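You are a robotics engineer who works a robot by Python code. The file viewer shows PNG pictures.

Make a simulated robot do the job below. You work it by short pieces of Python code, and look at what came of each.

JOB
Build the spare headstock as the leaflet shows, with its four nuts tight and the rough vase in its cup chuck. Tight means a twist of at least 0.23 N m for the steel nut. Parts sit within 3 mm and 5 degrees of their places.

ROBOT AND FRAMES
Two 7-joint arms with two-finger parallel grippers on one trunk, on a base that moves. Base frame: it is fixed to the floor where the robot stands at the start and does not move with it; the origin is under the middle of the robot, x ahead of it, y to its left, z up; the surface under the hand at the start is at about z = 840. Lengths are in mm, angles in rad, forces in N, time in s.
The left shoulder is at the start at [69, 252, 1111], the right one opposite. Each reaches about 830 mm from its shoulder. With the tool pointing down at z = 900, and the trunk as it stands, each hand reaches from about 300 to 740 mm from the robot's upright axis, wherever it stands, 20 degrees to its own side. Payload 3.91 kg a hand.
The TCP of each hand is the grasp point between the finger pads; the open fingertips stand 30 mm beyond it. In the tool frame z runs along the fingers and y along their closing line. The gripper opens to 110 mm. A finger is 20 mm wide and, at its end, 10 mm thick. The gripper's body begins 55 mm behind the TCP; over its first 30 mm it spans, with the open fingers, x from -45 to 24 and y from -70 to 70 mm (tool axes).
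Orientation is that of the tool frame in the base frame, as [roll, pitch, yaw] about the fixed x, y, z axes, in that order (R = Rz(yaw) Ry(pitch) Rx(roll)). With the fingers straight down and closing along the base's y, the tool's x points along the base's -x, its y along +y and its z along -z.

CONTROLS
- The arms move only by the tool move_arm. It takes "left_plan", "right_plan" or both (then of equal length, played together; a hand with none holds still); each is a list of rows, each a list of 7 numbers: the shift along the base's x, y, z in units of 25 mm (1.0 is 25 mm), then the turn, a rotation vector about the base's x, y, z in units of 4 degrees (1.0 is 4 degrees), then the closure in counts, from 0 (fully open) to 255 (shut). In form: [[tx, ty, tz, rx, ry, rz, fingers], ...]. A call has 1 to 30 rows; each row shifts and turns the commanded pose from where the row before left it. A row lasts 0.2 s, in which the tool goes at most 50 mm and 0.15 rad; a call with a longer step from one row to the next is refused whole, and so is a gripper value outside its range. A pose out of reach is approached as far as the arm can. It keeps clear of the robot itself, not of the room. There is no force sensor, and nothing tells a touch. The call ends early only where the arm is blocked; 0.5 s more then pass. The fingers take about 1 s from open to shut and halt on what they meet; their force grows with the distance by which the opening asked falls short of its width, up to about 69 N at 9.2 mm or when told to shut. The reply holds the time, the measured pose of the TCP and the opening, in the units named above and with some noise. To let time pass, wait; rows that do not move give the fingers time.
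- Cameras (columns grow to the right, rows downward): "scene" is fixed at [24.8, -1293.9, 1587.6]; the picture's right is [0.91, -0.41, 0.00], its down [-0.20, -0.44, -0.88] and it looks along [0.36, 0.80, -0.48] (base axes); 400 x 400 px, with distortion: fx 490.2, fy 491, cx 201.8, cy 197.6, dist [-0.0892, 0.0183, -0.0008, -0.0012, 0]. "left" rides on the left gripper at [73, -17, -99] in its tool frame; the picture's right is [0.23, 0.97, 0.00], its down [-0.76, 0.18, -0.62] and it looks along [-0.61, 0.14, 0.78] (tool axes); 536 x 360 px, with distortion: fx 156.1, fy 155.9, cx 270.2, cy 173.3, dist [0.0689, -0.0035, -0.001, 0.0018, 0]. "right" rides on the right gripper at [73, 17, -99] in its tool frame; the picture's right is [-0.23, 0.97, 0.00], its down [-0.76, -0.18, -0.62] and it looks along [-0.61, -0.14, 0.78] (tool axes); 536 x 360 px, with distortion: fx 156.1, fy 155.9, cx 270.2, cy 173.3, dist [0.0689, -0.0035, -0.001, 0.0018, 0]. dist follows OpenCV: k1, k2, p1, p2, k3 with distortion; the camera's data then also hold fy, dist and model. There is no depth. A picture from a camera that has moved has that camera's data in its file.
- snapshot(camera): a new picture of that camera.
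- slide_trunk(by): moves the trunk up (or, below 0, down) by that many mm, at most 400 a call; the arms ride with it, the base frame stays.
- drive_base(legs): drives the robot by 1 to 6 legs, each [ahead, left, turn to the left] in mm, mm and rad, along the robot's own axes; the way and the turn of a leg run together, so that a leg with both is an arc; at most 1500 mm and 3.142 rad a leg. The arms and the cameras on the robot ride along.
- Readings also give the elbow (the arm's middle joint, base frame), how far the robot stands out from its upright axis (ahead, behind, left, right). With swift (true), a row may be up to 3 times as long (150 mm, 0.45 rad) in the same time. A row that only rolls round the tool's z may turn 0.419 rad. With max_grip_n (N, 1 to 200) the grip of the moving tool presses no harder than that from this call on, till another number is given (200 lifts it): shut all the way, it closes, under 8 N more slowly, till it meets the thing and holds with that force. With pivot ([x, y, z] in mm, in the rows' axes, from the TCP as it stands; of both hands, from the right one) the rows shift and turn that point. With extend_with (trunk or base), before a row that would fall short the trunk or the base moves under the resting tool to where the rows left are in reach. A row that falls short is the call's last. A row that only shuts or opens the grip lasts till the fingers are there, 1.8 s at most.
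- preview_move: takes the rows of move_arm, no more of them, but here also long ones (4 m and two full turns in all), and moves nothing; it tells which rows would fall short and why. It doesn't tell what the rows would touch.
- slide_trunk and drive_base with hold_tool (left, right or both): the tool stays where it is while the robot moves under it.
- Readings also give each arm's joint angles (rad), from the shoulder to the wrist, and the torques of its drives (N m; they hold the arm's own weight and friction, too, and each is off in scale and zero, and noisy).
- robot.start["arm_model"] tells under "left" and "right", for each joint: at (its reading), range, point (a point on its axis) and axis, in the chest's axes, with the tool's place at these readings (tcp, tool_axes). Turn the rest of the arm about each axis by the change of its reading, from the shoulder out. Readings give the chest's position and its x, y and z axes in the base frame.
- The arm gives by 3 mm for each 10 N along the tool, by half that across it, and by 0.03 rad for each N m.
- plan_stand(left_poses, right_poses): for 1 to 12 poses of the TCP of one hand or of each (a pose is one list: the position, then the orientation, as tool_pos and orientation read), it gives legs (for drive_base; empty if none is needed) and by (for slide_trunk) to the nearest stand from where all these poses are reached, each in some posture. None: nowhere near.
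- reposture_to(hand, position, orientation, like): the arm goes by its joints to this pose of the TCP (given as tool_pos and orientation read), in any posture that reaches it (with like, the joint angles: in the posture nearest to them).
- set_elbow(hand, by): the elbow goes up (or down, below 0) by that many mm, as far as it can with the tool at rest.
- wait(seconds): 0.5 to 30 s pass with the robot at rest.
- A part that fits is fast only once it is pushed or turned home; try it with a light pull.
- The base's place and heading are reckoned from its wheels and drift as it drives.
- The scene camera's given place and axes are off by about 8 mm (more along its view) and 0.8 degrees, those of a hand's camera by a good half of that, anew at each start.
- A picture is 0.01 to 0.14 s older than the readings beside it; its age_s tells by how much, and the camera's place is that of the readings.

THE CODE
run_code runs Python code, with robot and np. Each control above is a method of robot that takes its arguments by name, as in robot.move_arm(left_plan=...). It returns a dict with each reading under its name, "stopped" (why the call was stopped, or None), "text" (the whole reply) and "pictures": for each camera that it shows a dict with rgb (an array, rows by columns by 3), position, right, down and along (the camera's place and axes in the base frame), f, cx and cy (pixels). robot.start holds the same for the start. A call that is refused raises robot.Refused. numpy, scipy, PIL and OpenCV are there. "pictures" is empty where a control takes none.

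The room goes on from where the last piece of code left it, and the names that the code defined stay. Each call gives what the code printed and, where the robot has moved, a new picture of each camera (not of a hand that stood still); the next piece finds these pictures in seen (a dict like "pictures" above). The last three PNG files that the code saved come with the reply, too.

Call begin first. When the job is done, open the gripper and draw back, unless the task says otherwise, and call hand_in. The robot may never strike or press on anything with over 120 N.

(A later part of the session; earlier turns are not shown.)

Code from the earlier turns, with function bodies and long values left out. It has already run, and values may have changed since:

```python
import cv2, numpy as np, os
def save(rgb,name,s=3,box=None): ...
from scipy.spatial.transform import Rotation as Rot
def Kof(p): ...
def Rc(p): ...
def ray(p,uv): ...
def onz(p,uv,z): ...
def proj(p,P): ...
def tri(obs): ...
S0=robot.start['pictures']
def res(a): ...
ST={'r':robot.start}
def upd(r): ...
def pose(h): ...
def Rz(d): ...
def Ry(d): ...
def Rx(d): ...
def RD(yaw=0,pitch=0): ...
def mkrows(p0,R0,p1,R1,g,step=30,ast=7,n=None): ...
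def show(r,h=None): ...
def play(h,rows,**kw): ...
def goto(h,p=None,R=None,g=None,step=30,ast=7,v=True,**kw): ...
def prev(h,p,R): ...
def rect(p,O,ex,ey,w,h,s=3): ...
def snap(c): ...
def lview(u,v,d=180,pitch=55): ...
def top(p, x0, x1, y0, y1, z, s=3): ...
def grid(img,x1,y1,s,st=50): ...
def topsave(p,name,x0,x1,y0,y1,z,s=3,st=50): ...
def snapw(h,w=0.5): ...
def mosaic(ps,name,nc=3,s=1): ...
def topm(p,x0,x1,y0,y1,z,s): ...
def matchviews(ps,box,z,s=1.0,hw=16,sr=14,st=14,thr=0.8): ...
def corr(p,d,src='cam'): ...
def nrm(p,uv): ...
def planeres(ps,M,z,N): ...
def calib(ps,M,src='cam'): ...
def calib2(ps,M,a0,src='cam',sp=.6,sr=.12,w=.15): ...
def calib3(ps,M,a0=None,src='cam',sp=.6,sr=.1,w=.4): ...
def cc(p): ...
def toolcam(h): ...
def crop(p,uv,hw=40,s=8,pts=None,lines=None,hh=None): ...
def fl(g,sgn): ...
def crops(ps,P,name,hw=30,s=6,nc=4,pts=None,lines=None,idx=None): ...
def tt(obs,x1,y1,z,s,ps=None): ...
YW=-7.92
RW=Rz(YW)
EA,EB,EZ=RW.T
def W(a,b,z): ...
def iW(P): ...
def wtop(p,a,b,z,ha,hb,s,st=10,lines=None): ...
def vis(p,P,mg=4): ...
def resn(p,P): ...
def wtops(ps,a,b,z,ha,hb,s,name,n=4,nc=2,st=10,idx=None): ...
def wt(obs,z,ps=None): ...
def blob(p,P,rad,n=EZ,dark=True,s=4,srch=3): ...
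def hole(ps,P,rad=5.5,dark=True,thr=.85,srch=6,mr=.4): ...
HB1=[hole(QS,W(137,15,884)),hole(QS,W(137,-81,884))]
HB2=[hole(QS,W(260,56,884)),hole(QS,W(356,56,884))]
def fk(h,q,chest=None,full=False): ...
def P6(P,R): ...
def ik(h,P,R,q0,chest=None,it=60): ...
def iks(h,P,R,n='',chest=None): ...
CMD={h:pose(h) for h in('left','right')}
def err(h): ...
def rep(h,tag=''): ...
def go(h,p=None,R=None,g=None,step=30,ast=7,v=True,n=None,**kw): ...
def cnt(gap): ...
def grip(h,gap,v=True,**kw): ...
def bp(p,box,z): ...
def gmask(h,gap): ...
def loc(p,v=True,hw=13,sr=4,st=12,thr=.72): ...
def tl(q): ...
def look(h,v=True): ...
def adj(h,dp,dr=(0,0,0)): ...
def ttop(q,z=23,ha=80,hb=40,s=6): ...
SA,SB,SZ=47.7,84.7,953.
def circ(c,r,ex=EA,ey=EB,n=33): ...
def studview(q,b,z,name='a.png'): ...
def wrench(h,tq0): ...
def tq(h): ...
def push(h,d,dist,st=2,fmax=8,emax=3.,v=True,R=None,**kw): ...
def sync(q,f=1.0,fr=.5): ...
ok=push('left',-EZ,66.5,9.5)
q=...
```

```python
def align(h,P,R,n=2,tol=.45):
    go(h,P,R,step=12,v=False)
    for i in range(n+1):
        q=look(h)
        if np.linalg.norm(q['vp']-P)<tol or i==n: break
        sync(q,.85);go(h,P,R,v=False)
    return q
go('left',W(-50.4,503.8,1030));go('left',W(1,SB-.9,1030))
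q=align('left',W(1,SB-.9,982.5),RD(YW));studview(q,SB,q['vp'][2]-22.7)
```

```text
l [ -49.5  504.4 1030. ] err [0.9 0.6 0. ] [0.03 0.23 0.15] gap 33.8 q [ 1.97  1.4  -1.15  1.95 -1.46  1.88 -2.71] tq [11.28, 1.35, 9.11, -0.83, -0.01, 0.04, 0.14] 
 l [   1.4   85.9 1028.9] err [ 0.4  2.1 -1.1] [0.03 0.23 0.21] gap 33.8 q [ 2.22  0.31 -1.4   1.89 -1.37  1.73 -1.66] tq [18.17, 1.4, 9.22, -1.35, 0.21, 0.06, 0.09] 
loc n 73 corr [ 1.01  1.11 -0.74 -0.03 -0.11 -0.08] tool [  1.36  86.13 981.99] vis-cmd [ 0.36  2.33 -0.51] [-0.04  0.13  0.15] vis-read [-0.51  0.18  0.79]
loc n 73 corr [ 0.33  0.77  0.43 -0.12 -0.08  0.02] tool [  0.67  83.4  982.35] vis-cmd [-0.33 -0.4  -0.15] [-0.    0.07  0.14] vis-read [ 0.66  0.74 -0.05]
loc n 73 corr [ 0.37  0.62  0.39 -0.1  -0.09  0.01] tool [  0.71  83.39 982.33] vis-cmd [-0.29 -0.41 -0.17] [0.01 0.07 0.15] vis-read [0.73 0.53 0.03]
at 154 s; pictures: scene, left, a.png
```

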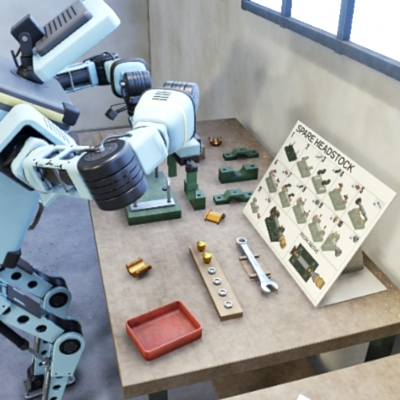

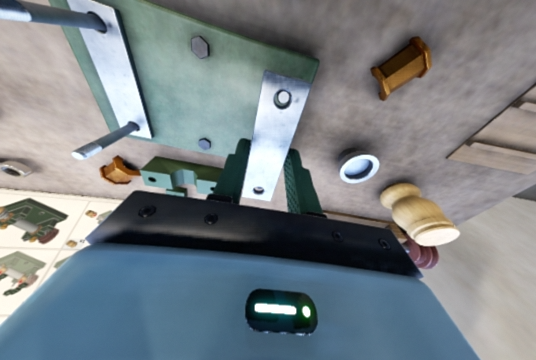

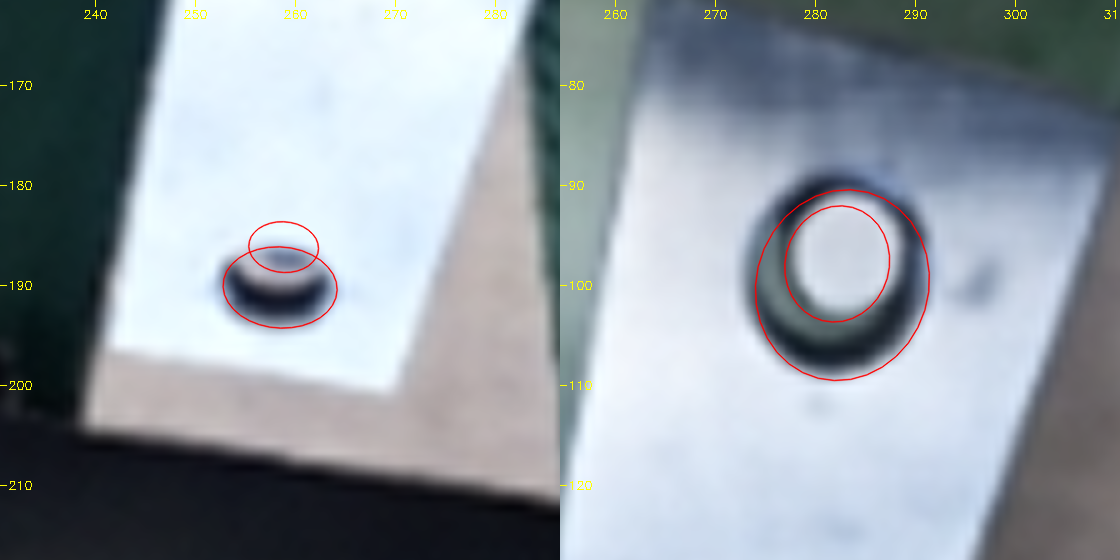

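```python
go('left',W(1.5,SB-.5,982),v=False)
ok=push('left',-EZ,14,2,v=False) and push('left',-EZ,66.5,9.5)
if ok:
    grip('left',54);q=look('left');save(q['rgb'],'a.png',2)
    go('left',W(1.5,SB-.5,1010),step=20)
    cB1=(HB1[0]+HB1[1])/2;print(iW(cB1))
    go('left',W(137.1,-32.3,1010),RD(YW+90))
    q=align('left',W(137.1,-32.3,930),RD(YW+90),1)
    wtops([q],137,-32,884.2,50,90,6,'b.png',idx=[0],nc=1)
```

```text
[  1.5  84.2 958.5] err [ 1.1 -0.9 -0.4] [0.1 0.2 0.2] F [0. 0. 0.] M [0. 0. 0.]
  [  1.5  84.2 949. ] err [ 0.8 -0.7  1.2] [0.1 0.2 0.2] F [-0.9 -0.1  1.2] M [ 0.09 -0.09 -0.01]
  [  1.5  84.2 939.5] err [-0.2 -0.5 -0.8] [0.1 0.2 0.2] F [ 1.6 -0.5  1.7] M [ 0.12  0.35 -0.03]
  [  1.5  84.2 930. ] err [-0.4 -1.3 -0.5] [0.1 0.2 0.2] F [ 0.6 -0.6  0.5] M [0.11 0.06 0.1 ]
  [  1.5  84.2 920.5] err [ 0.2 -2.1  1.2] [0.1 0.2 0.2] F [ 1.1 -0.   1.8] M [ 0.11  0.31 -0.01]
  [  1.5  84.2 911. ] err [-0.1  0.6 -0.8] [0.1 0.3 0.2] F [ 2.  -1.2  0.1] M [0.21 0.49 0.04]
  [  1.5  84.2 901.5] err [-0.7 -0.2  0.2] [0.1 0.2 0.2] F [0.5 2.3 3. ] M [-0.47  0.2   0.08]
 l [  1.3  84.2 902.5] err [-0.2 -0.   1. ] [0.15 0.23 0.15] gap 53.9 q [ 2.01  0.32 -1.57  1.94 -1.63  1.58 -1.66] tq [17.63, 0.83, 8.48, 0.53, 0.15, 0.06, 0.17] 
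loc n 16 corr [ 1.49  0.24  0.9   0.06 -0.07 -0.04] tool [  1.36  84.97 901.01] vis-cmd [-0.14  0.77 -0.49] [0.11 0.18 0.04] vis-read [ 0.06  0.72 -1.59]
 l [  -0.1   84.1 1010.1] err [-1.6 -0.1  0.1] [0.15 0.23 0.15] gap 53.9 q [ 2.17  0.3  -1.4   1.91 -1.42  1.73 -1.66] tq [17.38, -0.12, 8.28, -1.19, 0.15, 0.05, 0.13] 
[137.1  -32.31 884.22]
 l [ 138.   -32.1 1010.5] err [0.9 0.2 0.5] [ 0.   -0.09  0.29] gap 53.9 q [ 2.24 -0.19 -1.52  0.99 -1.44  1.67 -0.51] tq [20.14, 2.28, 6.49, -0.65, 0.0, -0.15, 0.13] 
loc n 35 corr [-0.23  2.14 -0.61  0.09  0.01  0.07] tool [137.6  -32.04 930.16] vis-cmd [0.5  0.26 0.16] [-0.06 -0.19  0.02] vis-read [0.77 0.75 1.26]
loc n 32 corr [-0.33  2.24 -0.55  0.08  0.    0.05] tool [137.59 -31.94 930.22] vis-cmd [0.49 0.36 0.22] [-0.07 -0.19  0.02] vis-read [0.67 0.83 1.32]
b.png [0] [array([ 152., -108., 1032.])]
at 170 s; pictures: scene, left, a.png, b.png
```

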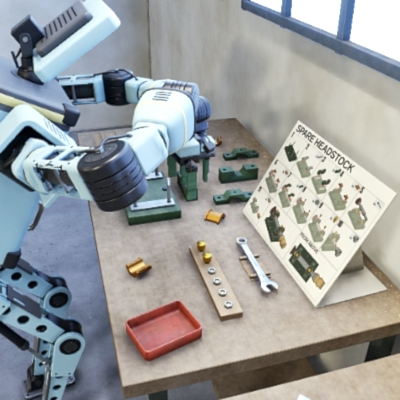

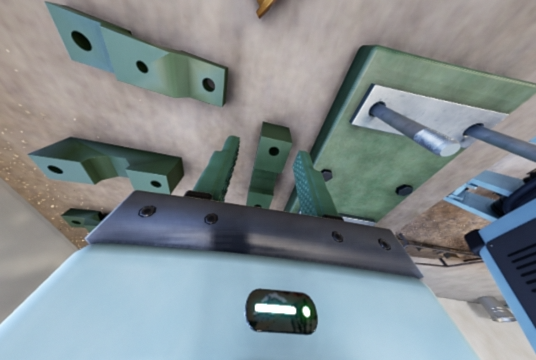

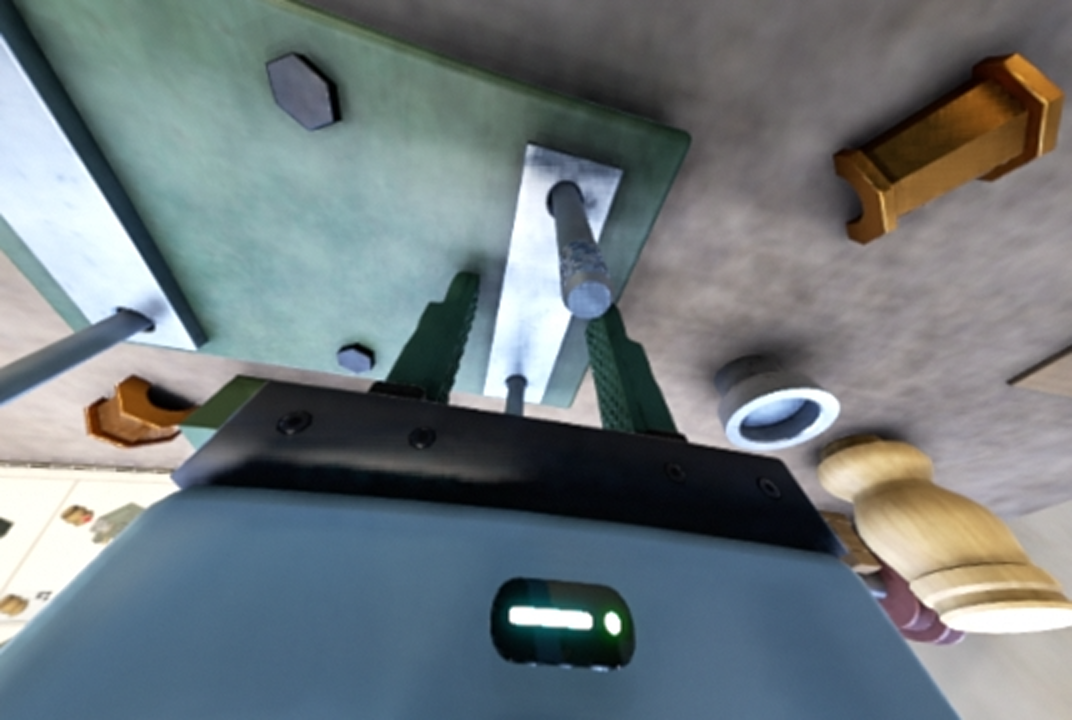

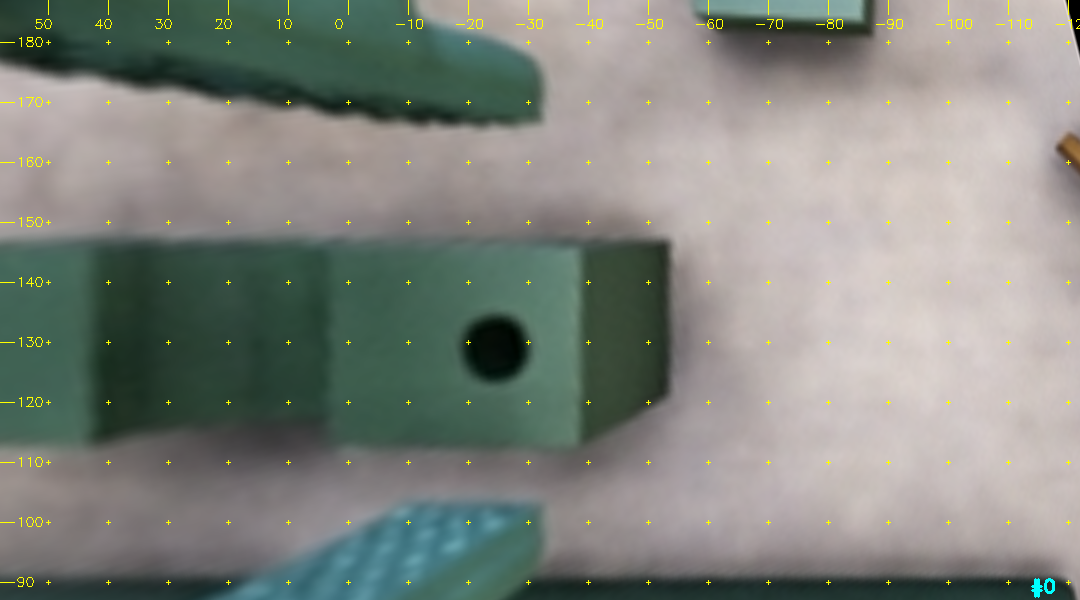

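```python
go('left',W(137,-10,1040),RD(YW+90))
qs1=look('left')
go('left',W(150,60,1060),RD(YW+90,-25));qs2=look('left')
s1=snap('scene')
mosaic([S0['scene']['rgb'][100:300,60:300],s1['rgb'][100:300,60:300]],'a.png',1,4)
wtops([qs1,qs2],220,20,884.2,170,170,2.4,'b.png',idx=[0,1],st=20)
```

```text
l [ 136.7  -11.9 1039.4] err [-0.3 -1.9 -0.6] [ 0.11  0.21 -0.06] gap 53.9 q [ 2.28 -0.14 -1.49  1.02 -1.42  1.72 -0.52] tq [20.42, 1.74, 6.87, -1.49, 0.12, 0.1, 0.21] 
loc n 98 corr [-0.17  0.53 -1.06  0.09 -0.07  0.09] tool [ 137.39  -11.11 1038.88] vis-cmd [ 0.39 -1.11 -1.12] [0.21 0.19 0.02] vis-read [ 0.55  0.78 -0.52]
 l [ 148.9   58.9 1059.3] err [-1.1 -1.1 -0.7] [-0.15 -0.13 -0.05] gap 53.9 q [ 2.14  0.24 -1.29  1.31 -1.33  1.51 -0.59] tq [20.74, 0.37, 7.7, -0.27, 0.35, -0.26, 0.14] 
loc n 120 corr [-0.61  0.61 -0.53 -0.05 -0.07 -0.16] tool [ 149.19   59.05 1059.98] vis-cmd [-0.81 -0.95 -0.02] [-0.16 -0.16 -0.03] vis-read [0.31 0.   0.38]
b.png [0, 1] [array([ 152.,  -88., 1140.]), array([ 163.,   33., 1184.])]
at 174 s; pictures: scene, left, a.png, b.png
```

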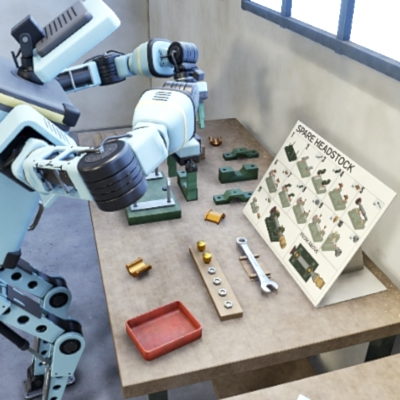

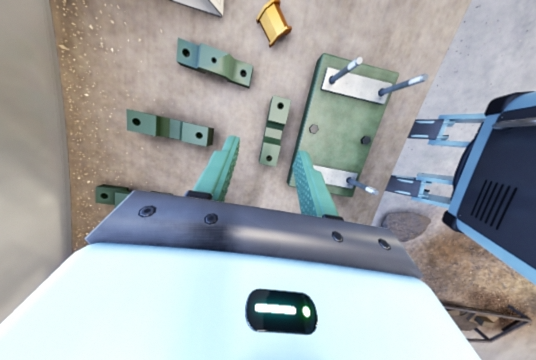

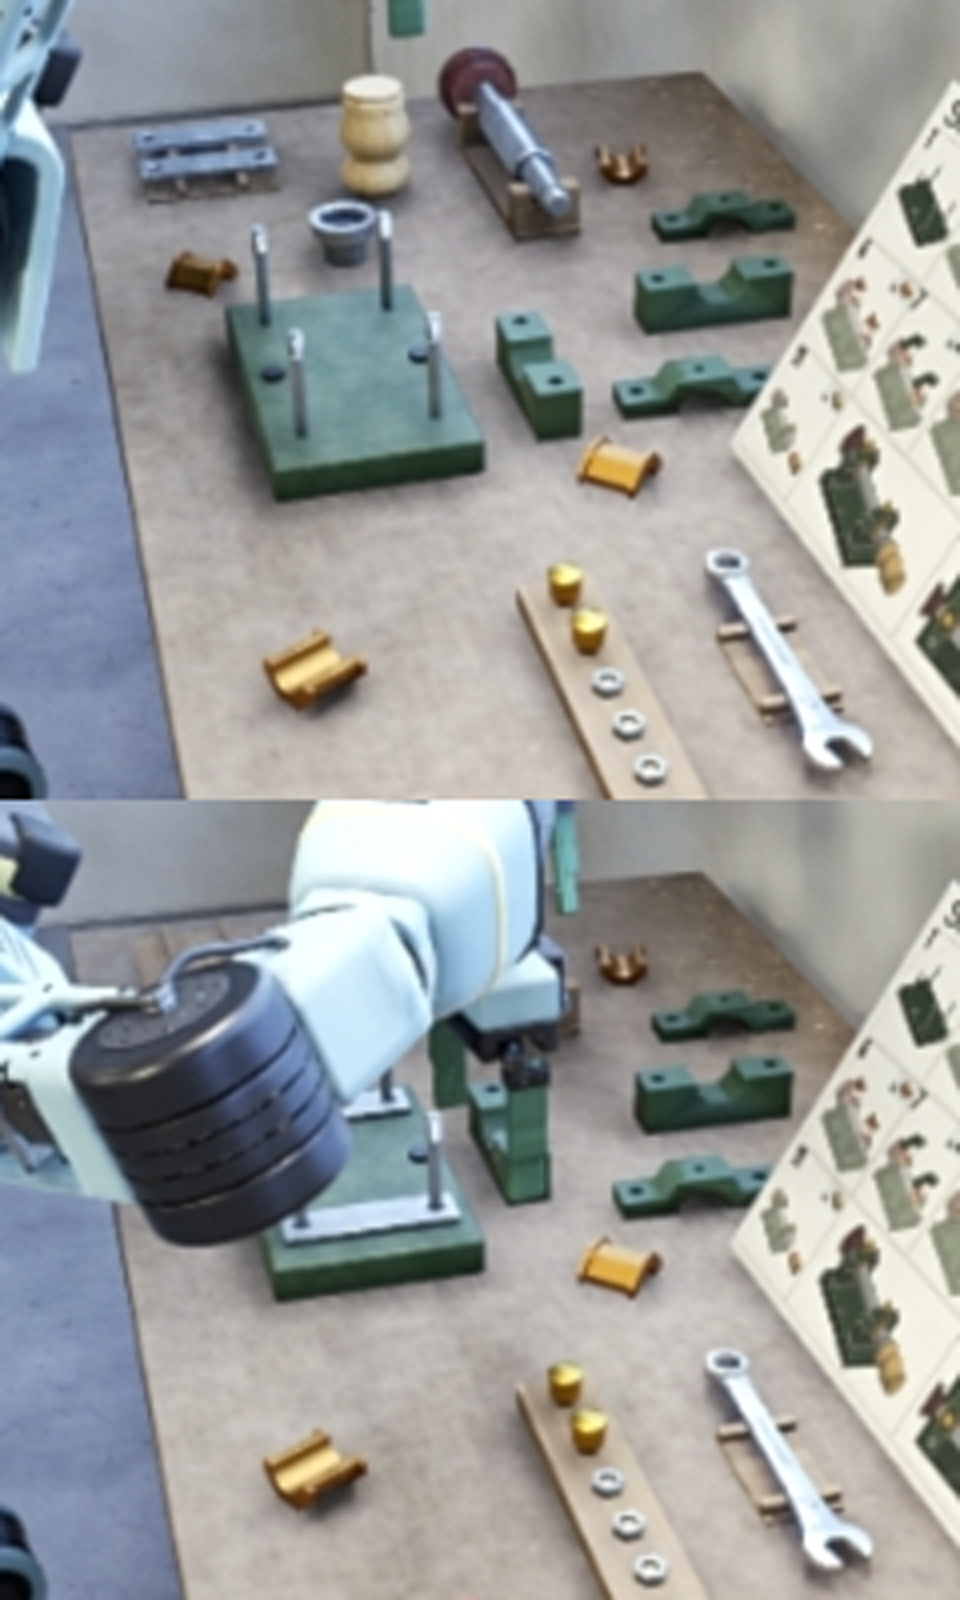

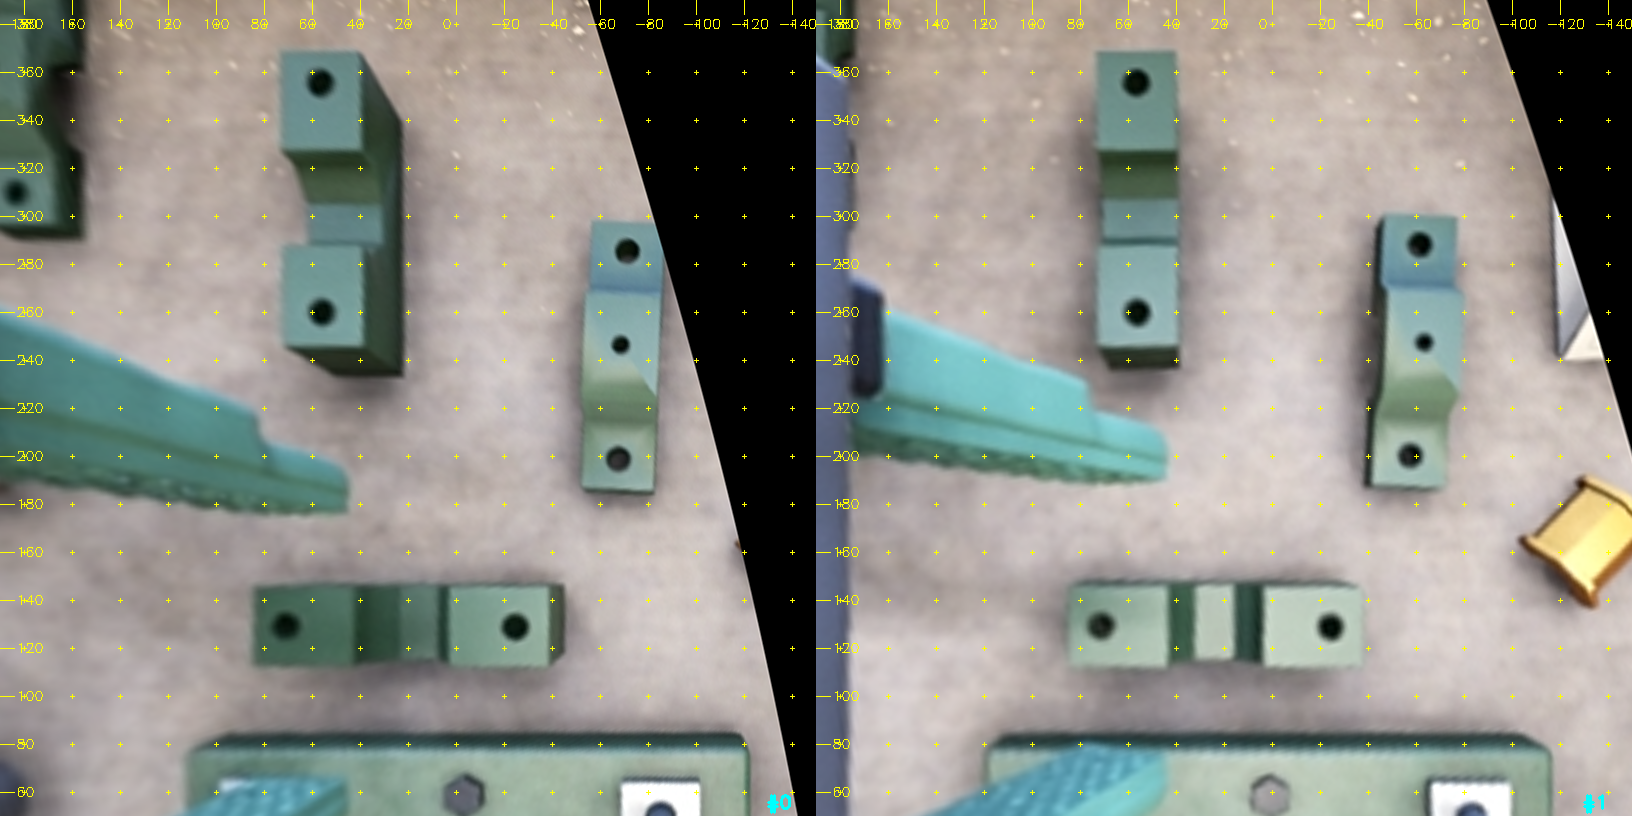

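```python
HB1=[hole([qs1,qs2],W(129,71,884.2)),hole([qs1,qs2,q],W(129,-24.5,884.2))];cB=iW((HB1[0]+HB1[1])/2);print(cB)
Rg=RD(YW+90)
go('left',W(cB[0],cB[1],1000),Rg)
q=align('left',W(cB[0],cB[1],925),Rg,1)
Q,mx=blob(q,HB1[1],5.5);print(iW(Q),mx)
assert mx>.8 and np.linalg.norm(Q-HB1[1])<2
go('left',W(cB[0],cB[1],876),step=10);qa=look('left')
go('left',g=255,max_grip_n=200)
go('left',W(cB[0],cB[1],900),step=6);go('left',W(cB[0],cB[1],1030),step=20)
qb=look('left');mosaic([ttop(qa,-8.2),ttop(qb,-8.2)],'a.png',2)
```

```text
hole [129.36  71.6  883.38] 2 maxres 0.1
hole [128.87 -24.35 884.03] 3 maxres 0.1
[129.12  23.63 883.71]
 l [ 128.5   22.7 1001.1] err [-0.6 -0.9  1.1] [0.17 0.09 0.06] gap 53.9 q [ 2.21 -0.   -1.51  1.23 -1.46  1.67 -0.47] tq [20.77, 1.05, 7.38, -1.39, 0.17, 0.04, 0.07] 
loc n 44 corr [ 1.47 -0.16 -0.17  0.04 -0.06 -0.01] tool [129.63  23.82 925.07] vis-cmd [0.51 0.2  0.07] [0.09 0.08 0.02] vis-read [ 1.03  1.12 -1.03]
loc n 46 corr [ 1.44 -0.26  0.49  0.02  0.01  0.03] tool [129.43  23.66 925.81] vis-cmd [0.31 0.03 0.81] [0.06 0.14 0.06] vis-read [ 0.84  0.85 -0.39]
[128.91 -24.49 884.03] 0.9867144823074341
 l [128.1  23.8 876. ] err [-1.   0.1  0. ] [0.06 0.21 0.06] gap 53.9 q [ 2.03  0.   -1.65  1.26 -1.59  1.48 -0.45] tq [20.67, -0.34, 7.72, -0.04, 0.01, -0.01, 0.17] 
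loc n 17 corr [ 0.8   1.76 -1.05  0.01 -0.08 -0.03] tool [129.16  23.95 875.3 ] vis-cmd [ 0.04  0.32 -0.7 ] [0.02 0.05 0.01] vis-read [ 1.    0.29 -0.9 ]
 l [128.6  23.7 876.4] err [-0.6  0.1  0.4] [0.06 0.09 0.06] gap 33.6 q [ 2.03  0.   -1.65  1.26 -1.59  1.48 -0.45] tq [20.4, -0.09, 7.73, -0.57, 0.14, 0.04, 0.11] 
 l [128.3  22.3 899.5] err [-0.9 -1.4 -0.5] [0.06 0.21 0.06] gap 33.6 q [ 2.06  0.01 -1.62  1.27 -1.56  1.52 -0.45] tq [24.98, -0.13, 11.26, -0.96, 0.17, -0.05, 0.07] 
 l [ 127.8   21.9 1031.5] err [-1.3 -1.7  1.5] [0.06 0.21 0.06] gap 33.6 q [ 2.26 -0.01 -1.49  1.2  -1.43  1.71 -0.48] tq [24.37, 1.93, 10.3, -1.9, -0.02, -0.05, 0.16] 
loc n 111 corr [ 1.66  1.43  0.77  0.11 -0.08  0.  ] tool [ 129.     22.46 1029.87] vis-cmd [-0.12 -1.17 -0.13] [0.11 0.17 0.04] vis-read [ 0.97  1.44 -0.93]
at 184 s; pictures: scene, left, a.png
```

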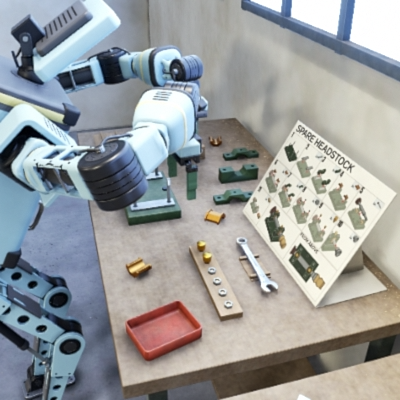

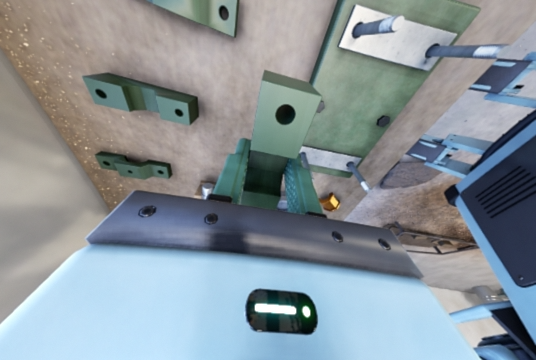

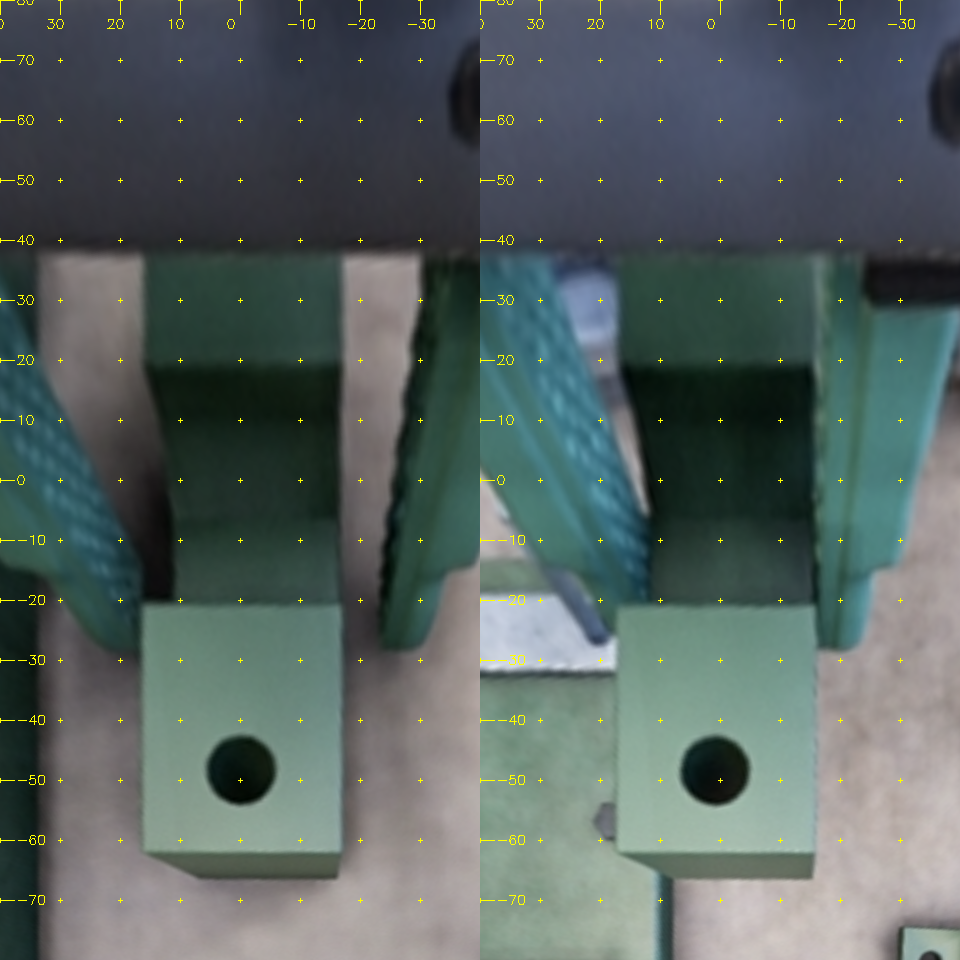

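```python
go('left',W(0.5,-SB-.8,1030),RD(YW))
q=align('left',W(.5,-SB-.8,990),RD(YW),2,.4)
zt=q['vp'][2]+8.2
Q,mx=blob(q,W(-SA,-SB,zt),5.7);print(iW(Q),mx)
def box(c,ha,hb): return np.array([c+ha*EA+hb*EB,c+ha*EA-hb*EB,c-ha*EA-hb*EB,c-ha*EA+hb*EB,c+ha*EA+hb*EB])
im=crop(q,(275,130),80,7,lines=[circ(W(-SA,-SB,zt),5.7),box(W(0,-SB,zt),62,16.8),box(W(0,-SB,zt-42),62,16.8),circ(W(-SA,SB,SZ),4),circ(W(SA,SB,SZ),4)])
save(im,'a.png',1)
```

```text
l [  -0.2  -87.3 1030.4] err [-0.7 -1.8  0.4] [ 0.32 -0.17  0.15] gap 33.6 q [ 2.23 -0.21 -1.4   1.44 -1.44  1.74 -1.6 ] tq [19.91, 3.21, 11.08, -1.6, 0.18, -0.05, 0.18] 
loc n 100 corr [ 0.96  0.71 -0.16 -0.01 -0.06  0.01] tool [ -0.99 -86.96 989.6 ] vis-cmd [-1.49 -1.46 -0.4 ] [ 0.19 -0.16 -0.18] vis-read [-0.26  0.71 -1.1 ]
loc n 97 corr [ 0.84  0.33 -0.78 -0.05 -0.01  0.02] tool [  1.13 -85.29 990.34] vis-cmd [0.63 0.21 0.34] [ 0.2  -0.12 -0.17] vis-read [ 0.84  0.21 -0.66]
loc n 97 corr [-0.24  0.97  0.09  0.02  0.02 -0.01] tool [  0.66 -84.78 989.88] vis-cmd [ 0.16  0.72 -0.12] [-0.29  0.01  0.32] vis-read [ 0.84  0.29 -0.72]
[-47.74 -84.06 998.08] 0.9864560961723328
at 191 s; pictures: scene, left, a.png
```

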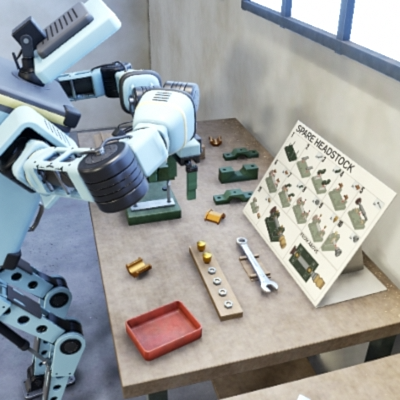

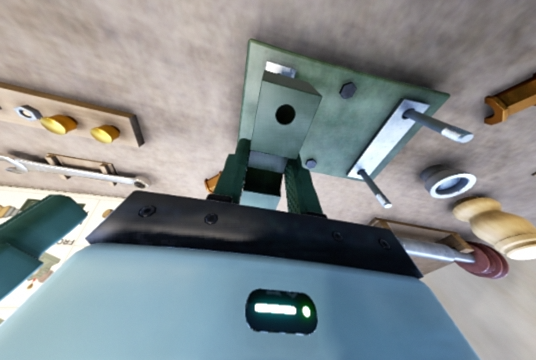

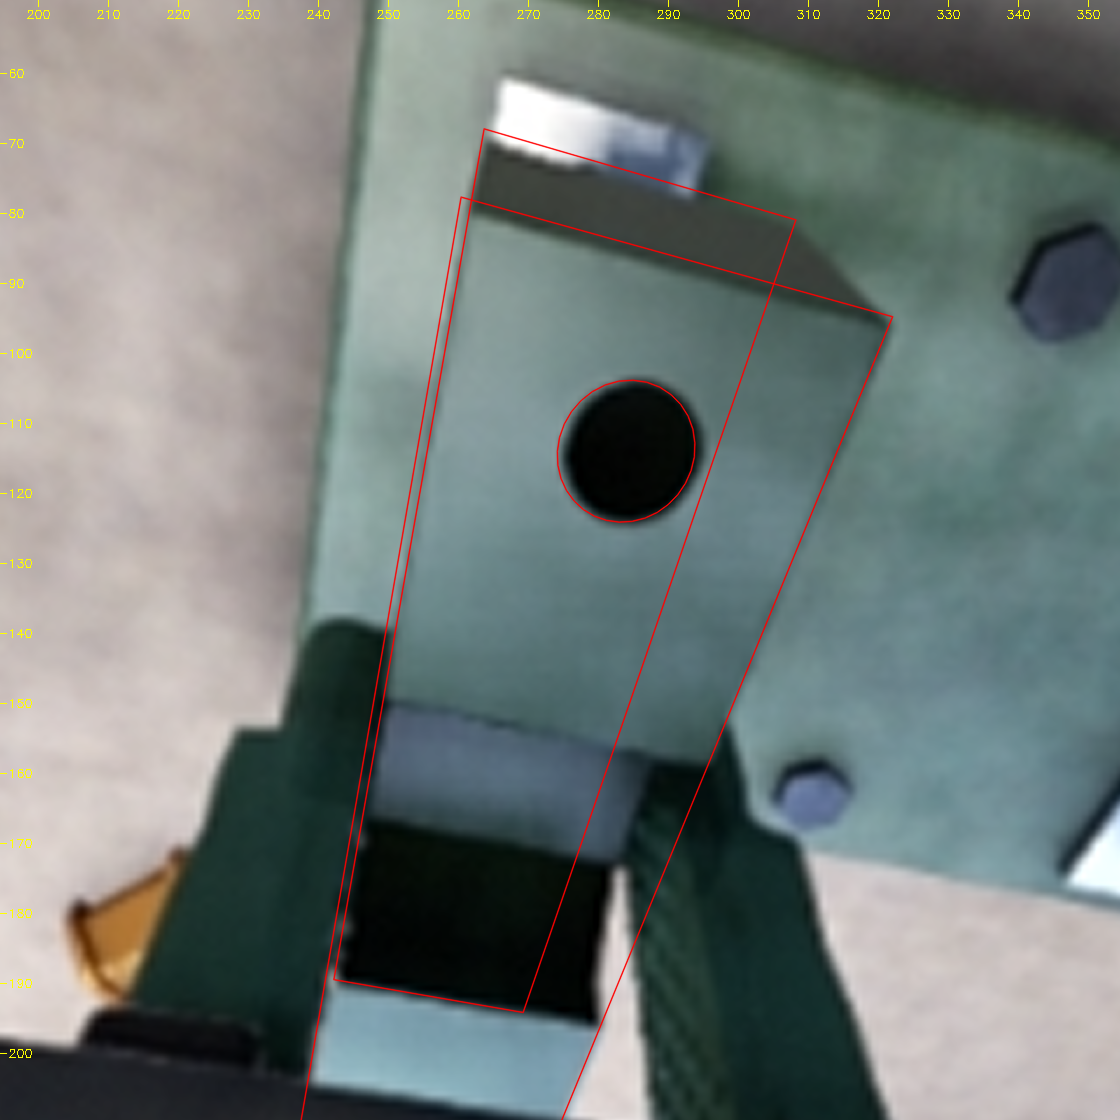

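```python
go('left',CMD['left'][0]-.8*EB,v=False)
ok=push('left',-EZ,14,2,fmax=6)
if ok: ok=push('left',-EZ,63,7,fmax=8)
if ok: ok=push('left',-EZ,8,1.5,fmax=6)
q=look('left')
```

```text
[  0.5 -86.3 988. ] err [ 0.1 -0.7  0.5] [-0.3  0.1  0.3] F [0. 0. 0.] M [0. 0. 0.]
  [  0.5 -86.3 986. ] err [-0.6 -1.3 -0.3] [-0.3  0.1  0.3] F [-1.2  1.5  1. ] M [-0.3  -0.14  0.03]
  [  0.5 -86.3 984. ] err [-0.   0.2  0.4] [-0.   0.2  0.2] F [ 0.1 -0.2 -1.4] M [-0.06  0.    0.01]
  [  0.5 -86.3 982. ] err [-0.7 -0.1  1.1] [-0.   0.2  0.2] F [ 1.3 -2.4 -0.8] M [ 0.4   0.2  -0.07]
  [  0.5 -86.3 980. ] err [0.4 0.1 0. ] [-0.   0.2  0.2] F [ 1.3 -1.5  0.4] M [ 0.27  0.29 -0.03]
  [  0.5 -86.3 978. ] err [-0.3  0.2  1.1] [-0.   0.2  0.2] F [-0.5 -0.3  0.6] M [ 0.08 -0.03  0.05]
  [  0.5 -86.3 976. ] err [-1.8  0.4  1.6] [-0.   0.2  0.2] F [ 2.3 -3.7  0.7] M [ 0.64  0.48 -0.08]
  [  0.5 -86.3 969. ] err [ 0.4 -0.2  0.3] [-0.   0.2  0.2] F [0. 0. 0.] M [0. 0. 0.]
  [  0.5 -86.3 962. ] err [-0.1  0.4 -0.1] [-0.   0.1  0.2] F [-0.5  1.   2. ] M [-0.08 -0.02  0.03]
  [  0.5 -86.3 955. ] err [-0.3 -0.4 -0.1] [0.  0.2 0.1] F [ 1.1 -1.8  1.6] M [ 0.55  0.36 -0.06]
  [  0.5 -86.3 948. ] err [-0.6 -0.4  0.6] [-0.   0.2  0.2] F [ 1.2 -0.6  1.8] M [0.22 0.36 0.04]
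  [  0.5 -86.3 941. ] err [-1.4 -0.3 -0.4] [-0.   0.2  0.2] F [ 1.9 -1.9  0.1] M [ 0.34  0.41 -0.05]
  [  0.5 -86.3 934. ] err [ 0.8 -0.6  1.5] [-0.   0.2  0.2] F [0.2 2.1 1.8] M [-0.31  0.14  0.  ]
  [  0.5 -86.3 927. ] err [-0.7 -0.8  2.1] [-0.   0.2  0.2] F [2.1 0.7 0. ] M [-0.08  0.46 -0.07]
  [  0.5 -86.3 920. ] err [-0.4  0.5  0.1] [-0.   0.2  0.2] F [ 1.8 -1.   0.5] M [ 0.12  0.35 -0.07]
  [  0.5 -86.3 913. ] err [-1.2 -1.5  1.9] [0.  0.1 0.2] F [ 2.9 -0.3  3.6] M [ 0.2   0.56 -0.08]
  [  0.5 -86.3 911.5] err [-1.1 -1.6  3.4] [-0.2 -0.1  0.2] F [0. 0. 0.] M [0. 0. 0.]
  contact
loc n 42 corr [ 0.45  1.58  0.61  0.01 -0.04  0.05] tool [  0.56 -86.64 913.89] vis-cmd [ 0.06 -0.34  2.39] [-0.02  0.08  0.23] vis-read [ 1.16  1.21 -1.01]
at 203 s; pictures: scene, left
```

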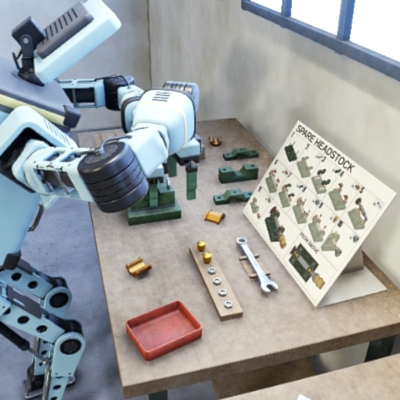

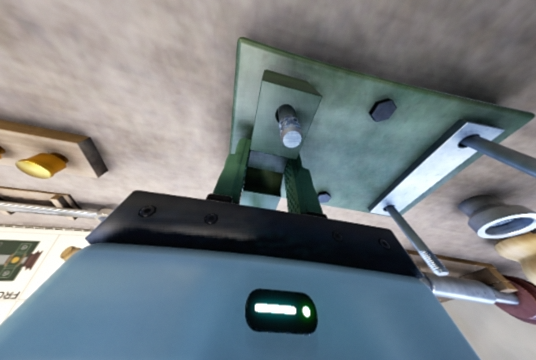

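```python
wtops([q,qb,qs2,qs1],0,0,876,80,120,3.2,'a.png',idx=[0,1,2,3],st=10)
s1=snap('scene');save(s1['rgb'],'b.png',10,(110,170,200,235))
```

```text
a.png [0, 1, 2, 3] [array([ -76., -101., 1015.]), array([ 144.,  -54., 1131.]), array([ 163.,   33., 1184.]), array([ 152.,  -88., 1140.])]
at 203 s; pictures: a.png, b.png
```

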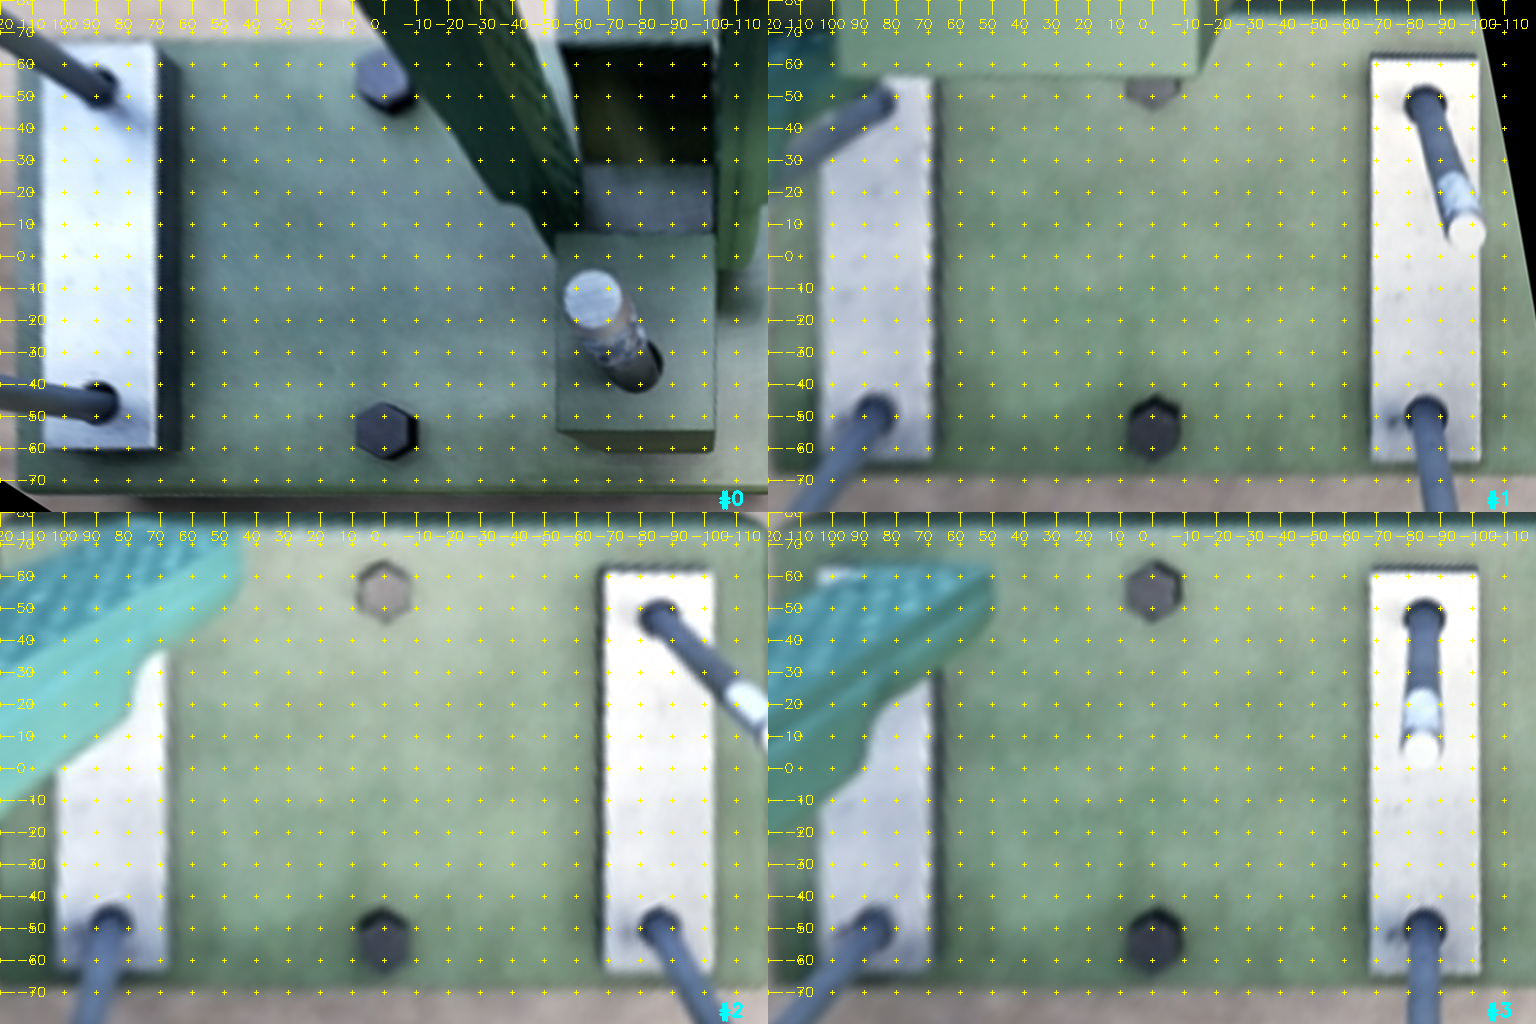

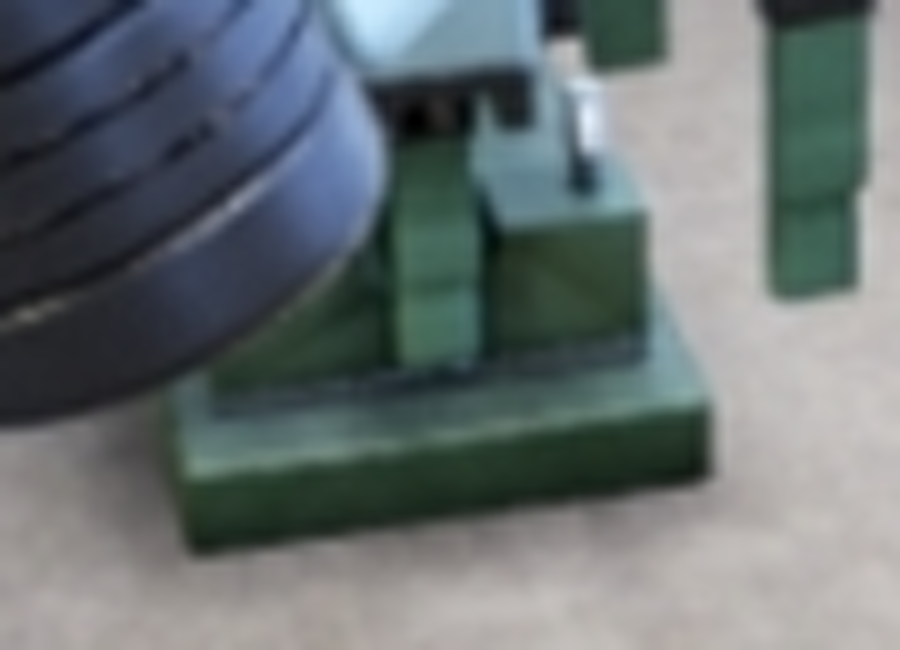

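```python
go('left',CMD['left'][0]+1.0*EZ,v=False);grip('left',54)
go('left',W(0.5,-SB-1,1020),step=15);qa=look('left')
go('left',W(20,20,1020));qb=look('left')
wtops([qa,qb],0,-SB,921,80,50,5,'a.png',idx=[0,1],st=10)
go('left',W(200,56,1000),RD(YW,30))
for pit in(25,30,35):
    iks('left',W(308,56.4,848)-RD(YW,pit)@[0,0,26],RD(YW,pit),pit);iks('left',W(0,SB,884)-RD(YW,pit)@[0,0,26],RD(YW,pit),pit);iks('left',W(0,SB,884)-RD(YW+180,pit)@[0,0,26],RD(YW+180,pit),'rev')
```

```text
l [ -0.5 -85.8 914.1] err [-1.   0.5  1.6] [-0.09 -0.06  0.21] gap 53.8 q [ 2.08 -0.19 -1.58  1.5  -1.57  1.56 -1.58] tq [16.26, 0.77, 8.34, 0.35, 0.1, -0.07, 0.15] 
 l [  -0.2  -85.6 1021.2] err [-0.7  0.1  1.2] [-0.09  0.06  0.21] gap 53.8 q [ 2.24 -0.2  -1.41  1.46 -1.43  1.71 -1.6 ] tq [16.58, 1.43, 7.72, -1.21, 0.1, 0.02, 0.17] 
loc n 116 corr [-0.14  0.12  0.44 -0.06  0.05 -0.  ] tool [  -0.02  -85.6  1019.68] vis-cmd [-0.52  0.1  -0.32] [-0.03  0.04  0.23] vis-read [ 0.1  -0.04 -1.12]
 l [  17.8   18.6 1021.2] err [-2.2 -1.4  1.2] [-0.21 -0.06  0.21] gap 53.8 q [ 2.2   0.1  -1.39  1.7  -1.42  1.74 -1.66] tq [18.15, 0.89, 7.78, -1.39, 0.18, 0.09, 0.13] 
loc n 153 corr [-0.95 -0.29 -0.46 -0.09 -0.04  0.05] tool [  18.69   19.77 1020.25] vis-cmd [-1.31 -0.23  0.25] [-0.04  0.07  0.23] vis-read [ 1.03  1.59 -0.95]
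a.png [0, 1] [array([ -76., -100., 1121.]), array([ -58.,    5., 1122.])]
 l [ 198.8   55.3 1000.2] err [-1.2 -0.7  0.2] [ 0.03  0.21 -0.06] gap 53.8 q [ 2.19  0.14 -1.55  1.46 -1.95  1.43 -1.94] tq [20.32, 1.6, 8.47, -0.96, -0.44, -0.26, 0.19] 
25 left [ 2.01 -0.15 -1.69  0.7  -1.84  1.13 -2.34] marg 0.25 elbow [ 393.  173. 1081.]
25 left [ 2.01 -0.15 -1.69  0.7  -1.84  1.13 -2.34] marg 0.25 elbow [ 393.  173. 1081.]
25 left [ 2.25  0.3  -1.81  2.25 -1.99  1.44 -1.27] marg 0.26 elbow [ 393.  323. 1153.]
25 left [ 2.25  0.3  -1.81  2.25 -1.99  1.44 -1.27] marg 0.26 elbow [ 393.  323. 1153.]
rev left [ 2.2   0.22 -1.8   1.59 -1.05  1.54  1.16] marg 0.47 elbow [ 399.  296. 1138.]
rev left [ 2.19  0.22 -1.8   1.59 -1.05  1.54  1.16] marg 0.47 elbow [ 399.  296. 1138.]
30 left [ 2.02 -0.09 -1.74  0.86 -1.93  1.07 -2.19] marg 0.31 elbow [ 398.  194. 1082.]
30 left [ 2.02 -0.09 -1.74  0.86 -1.93  1.07 -2.19] marg 0.31 elbow [ 398.  194. 1082.]
30 left [ 2.26  0.28 -1.85  2.3  -2.09  1.46 -1.18] marg 0.21 elbow [ 393.  317. 1158.]
30 left [ 2.26  0.28 -1.85  2.3  -2.09  1.46 -1.18] marg 0.21 elbow [ 393.  317. 1158.]
rev left [ 2.19  0.19 -1.82  1.51 -0.97  1.58  1.1 ] marg 0.43 elbow [ 401.  286. 1136.]
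rev left [ 2.19  0.19 -1.82  1.51 -0.97  1.58  1.1 ] marg 0.43 elbow [ 401.  286. 1136.]
35 left [ 2.03 -0.04 -1.79  0.97 -2.03  1.02 -2.06] marg 0.36 elbow [ 400.  208. 1084.]
35 left [ 2.28  0.25 -1.9   2.34 -2.19  1.49 -1.09] marg 0.17 elbow [ 394.  307. 1163.]
rev left [ 2.19  0.16 -1.86  1.42 -0.89  1.62  1.04] marg 0.38 elbow [ 402.  276. 1133.]
rev left [ 2.19  0.16 -1.86  1.42 -0.89  1.62  1.04] marg 0.38 elbow [ 402.  276. 1133.]
at 210 s; pictures: scene, left, a.png
```

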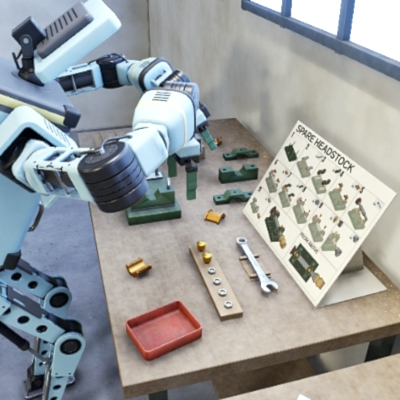

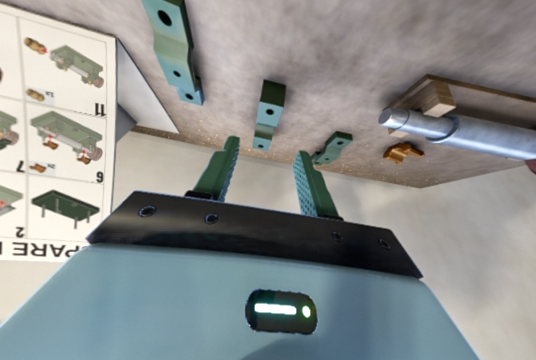

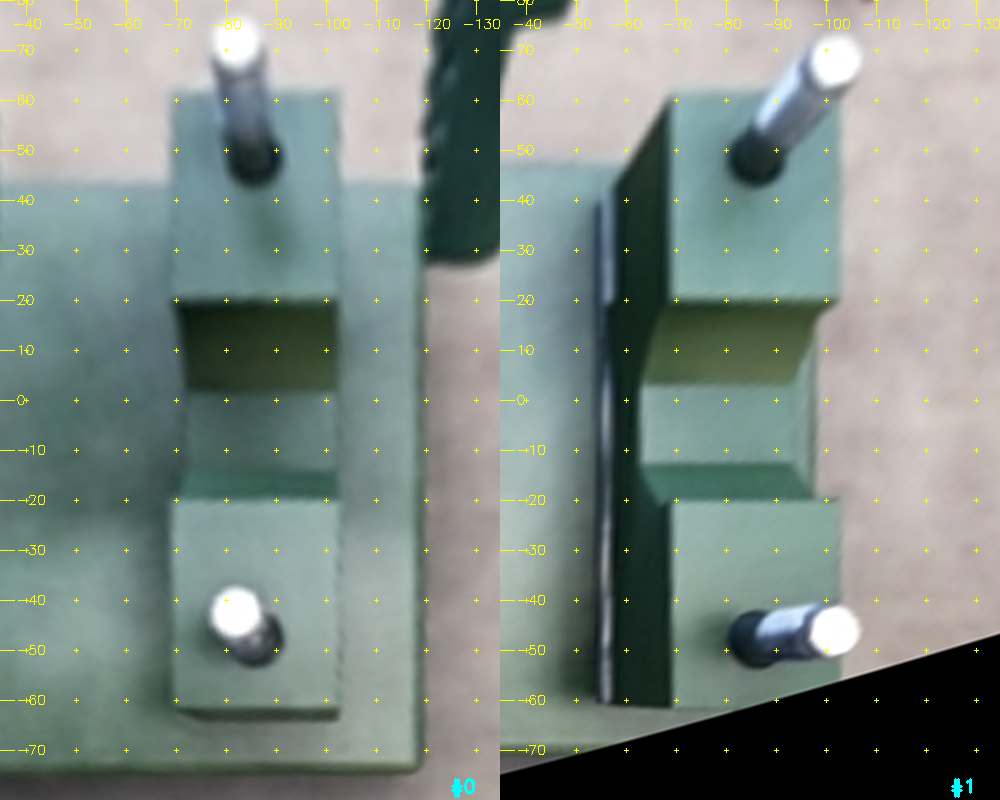

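```python
def tip(P,R,d=30): return np.array(P)-R@[0,0,d]
Rg=RD(YW+.3,25)
q=align('left',tip(W(300,56.4,915),Rg),Rg,1,.8)
for H in HB2: Q,mx=blob(q,H,5.5);print(iW(Q),iW(H),mx)
Q,mx=blob(q,HB2[0],5.5);assert mx>.8 and np.linalg.norm(Q-HB2[0])<3
go('left',tip(W(313,56.4,851),Rg),step=10);go('left',g=255)
go('left',tip(W(313,56.4,870),Rg),step=6);qa=look('left')
```

```text
loc n 60 corr [ 0.66 -0.56  0.77  0.02 -0.06 -0.01] tool [286.89  56.28 942.46] vis-cmd [-0.43 -0.06  0.27] [-0.1   0.32  0.12] vis-read [-0.05 -1.08  0.86]
[259.88  56.38 884.16] [259.95  56.15 884.16] 0.9899640083312988
[355.54  56.64 884.18] [355.7   56.69 884.18] 0.950711727142334
 l [300.3  56.6 879.3] err [-0.1  0.3  1.1] [-0.14  0.36 -0.04] gap 53.8 q [ 1.99 -0.16 -1.6   0.66 -1.92  1.17 -2.37] tq [22.1, -0.33, 4.8, -0.04, -0.21, -0.29, 0.24] 
 l [300.1  56.8 879.3] err [-0.2  0.4  1.1] [-0.03  0.36  0.01] gap 33.7 q [ 1.99 -0.16 -1.6   0.66 -1.92  1.17 -2.37] tq [22.53, -0.05, 4.97, 0.45, -0.17, -0.39, 0.07] 
 l [299.7  56.4 897. ] err [-0.6  0.1 -0.2] [-0.24  0.48  0.03] gap 33.7 q [ 2.02 -0.15 -1.58  0.69 -1.9   1.2  -2.36] tq [28.6, -0.9, 7.52, 0.18, -0.71, -0.95, 0.09] 
loc n 36 corr [ 0.82 -1.1   0.73 -0.05 -0.   -0.  ] tool [299.83  55.93 896.84] vis-cmd [-0.5  -0.4  -0.35] [-0.15  0.31  0.16] vis-read [-0.01 -0.09  0.34]
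at 217 s; pictures: scene, left
```

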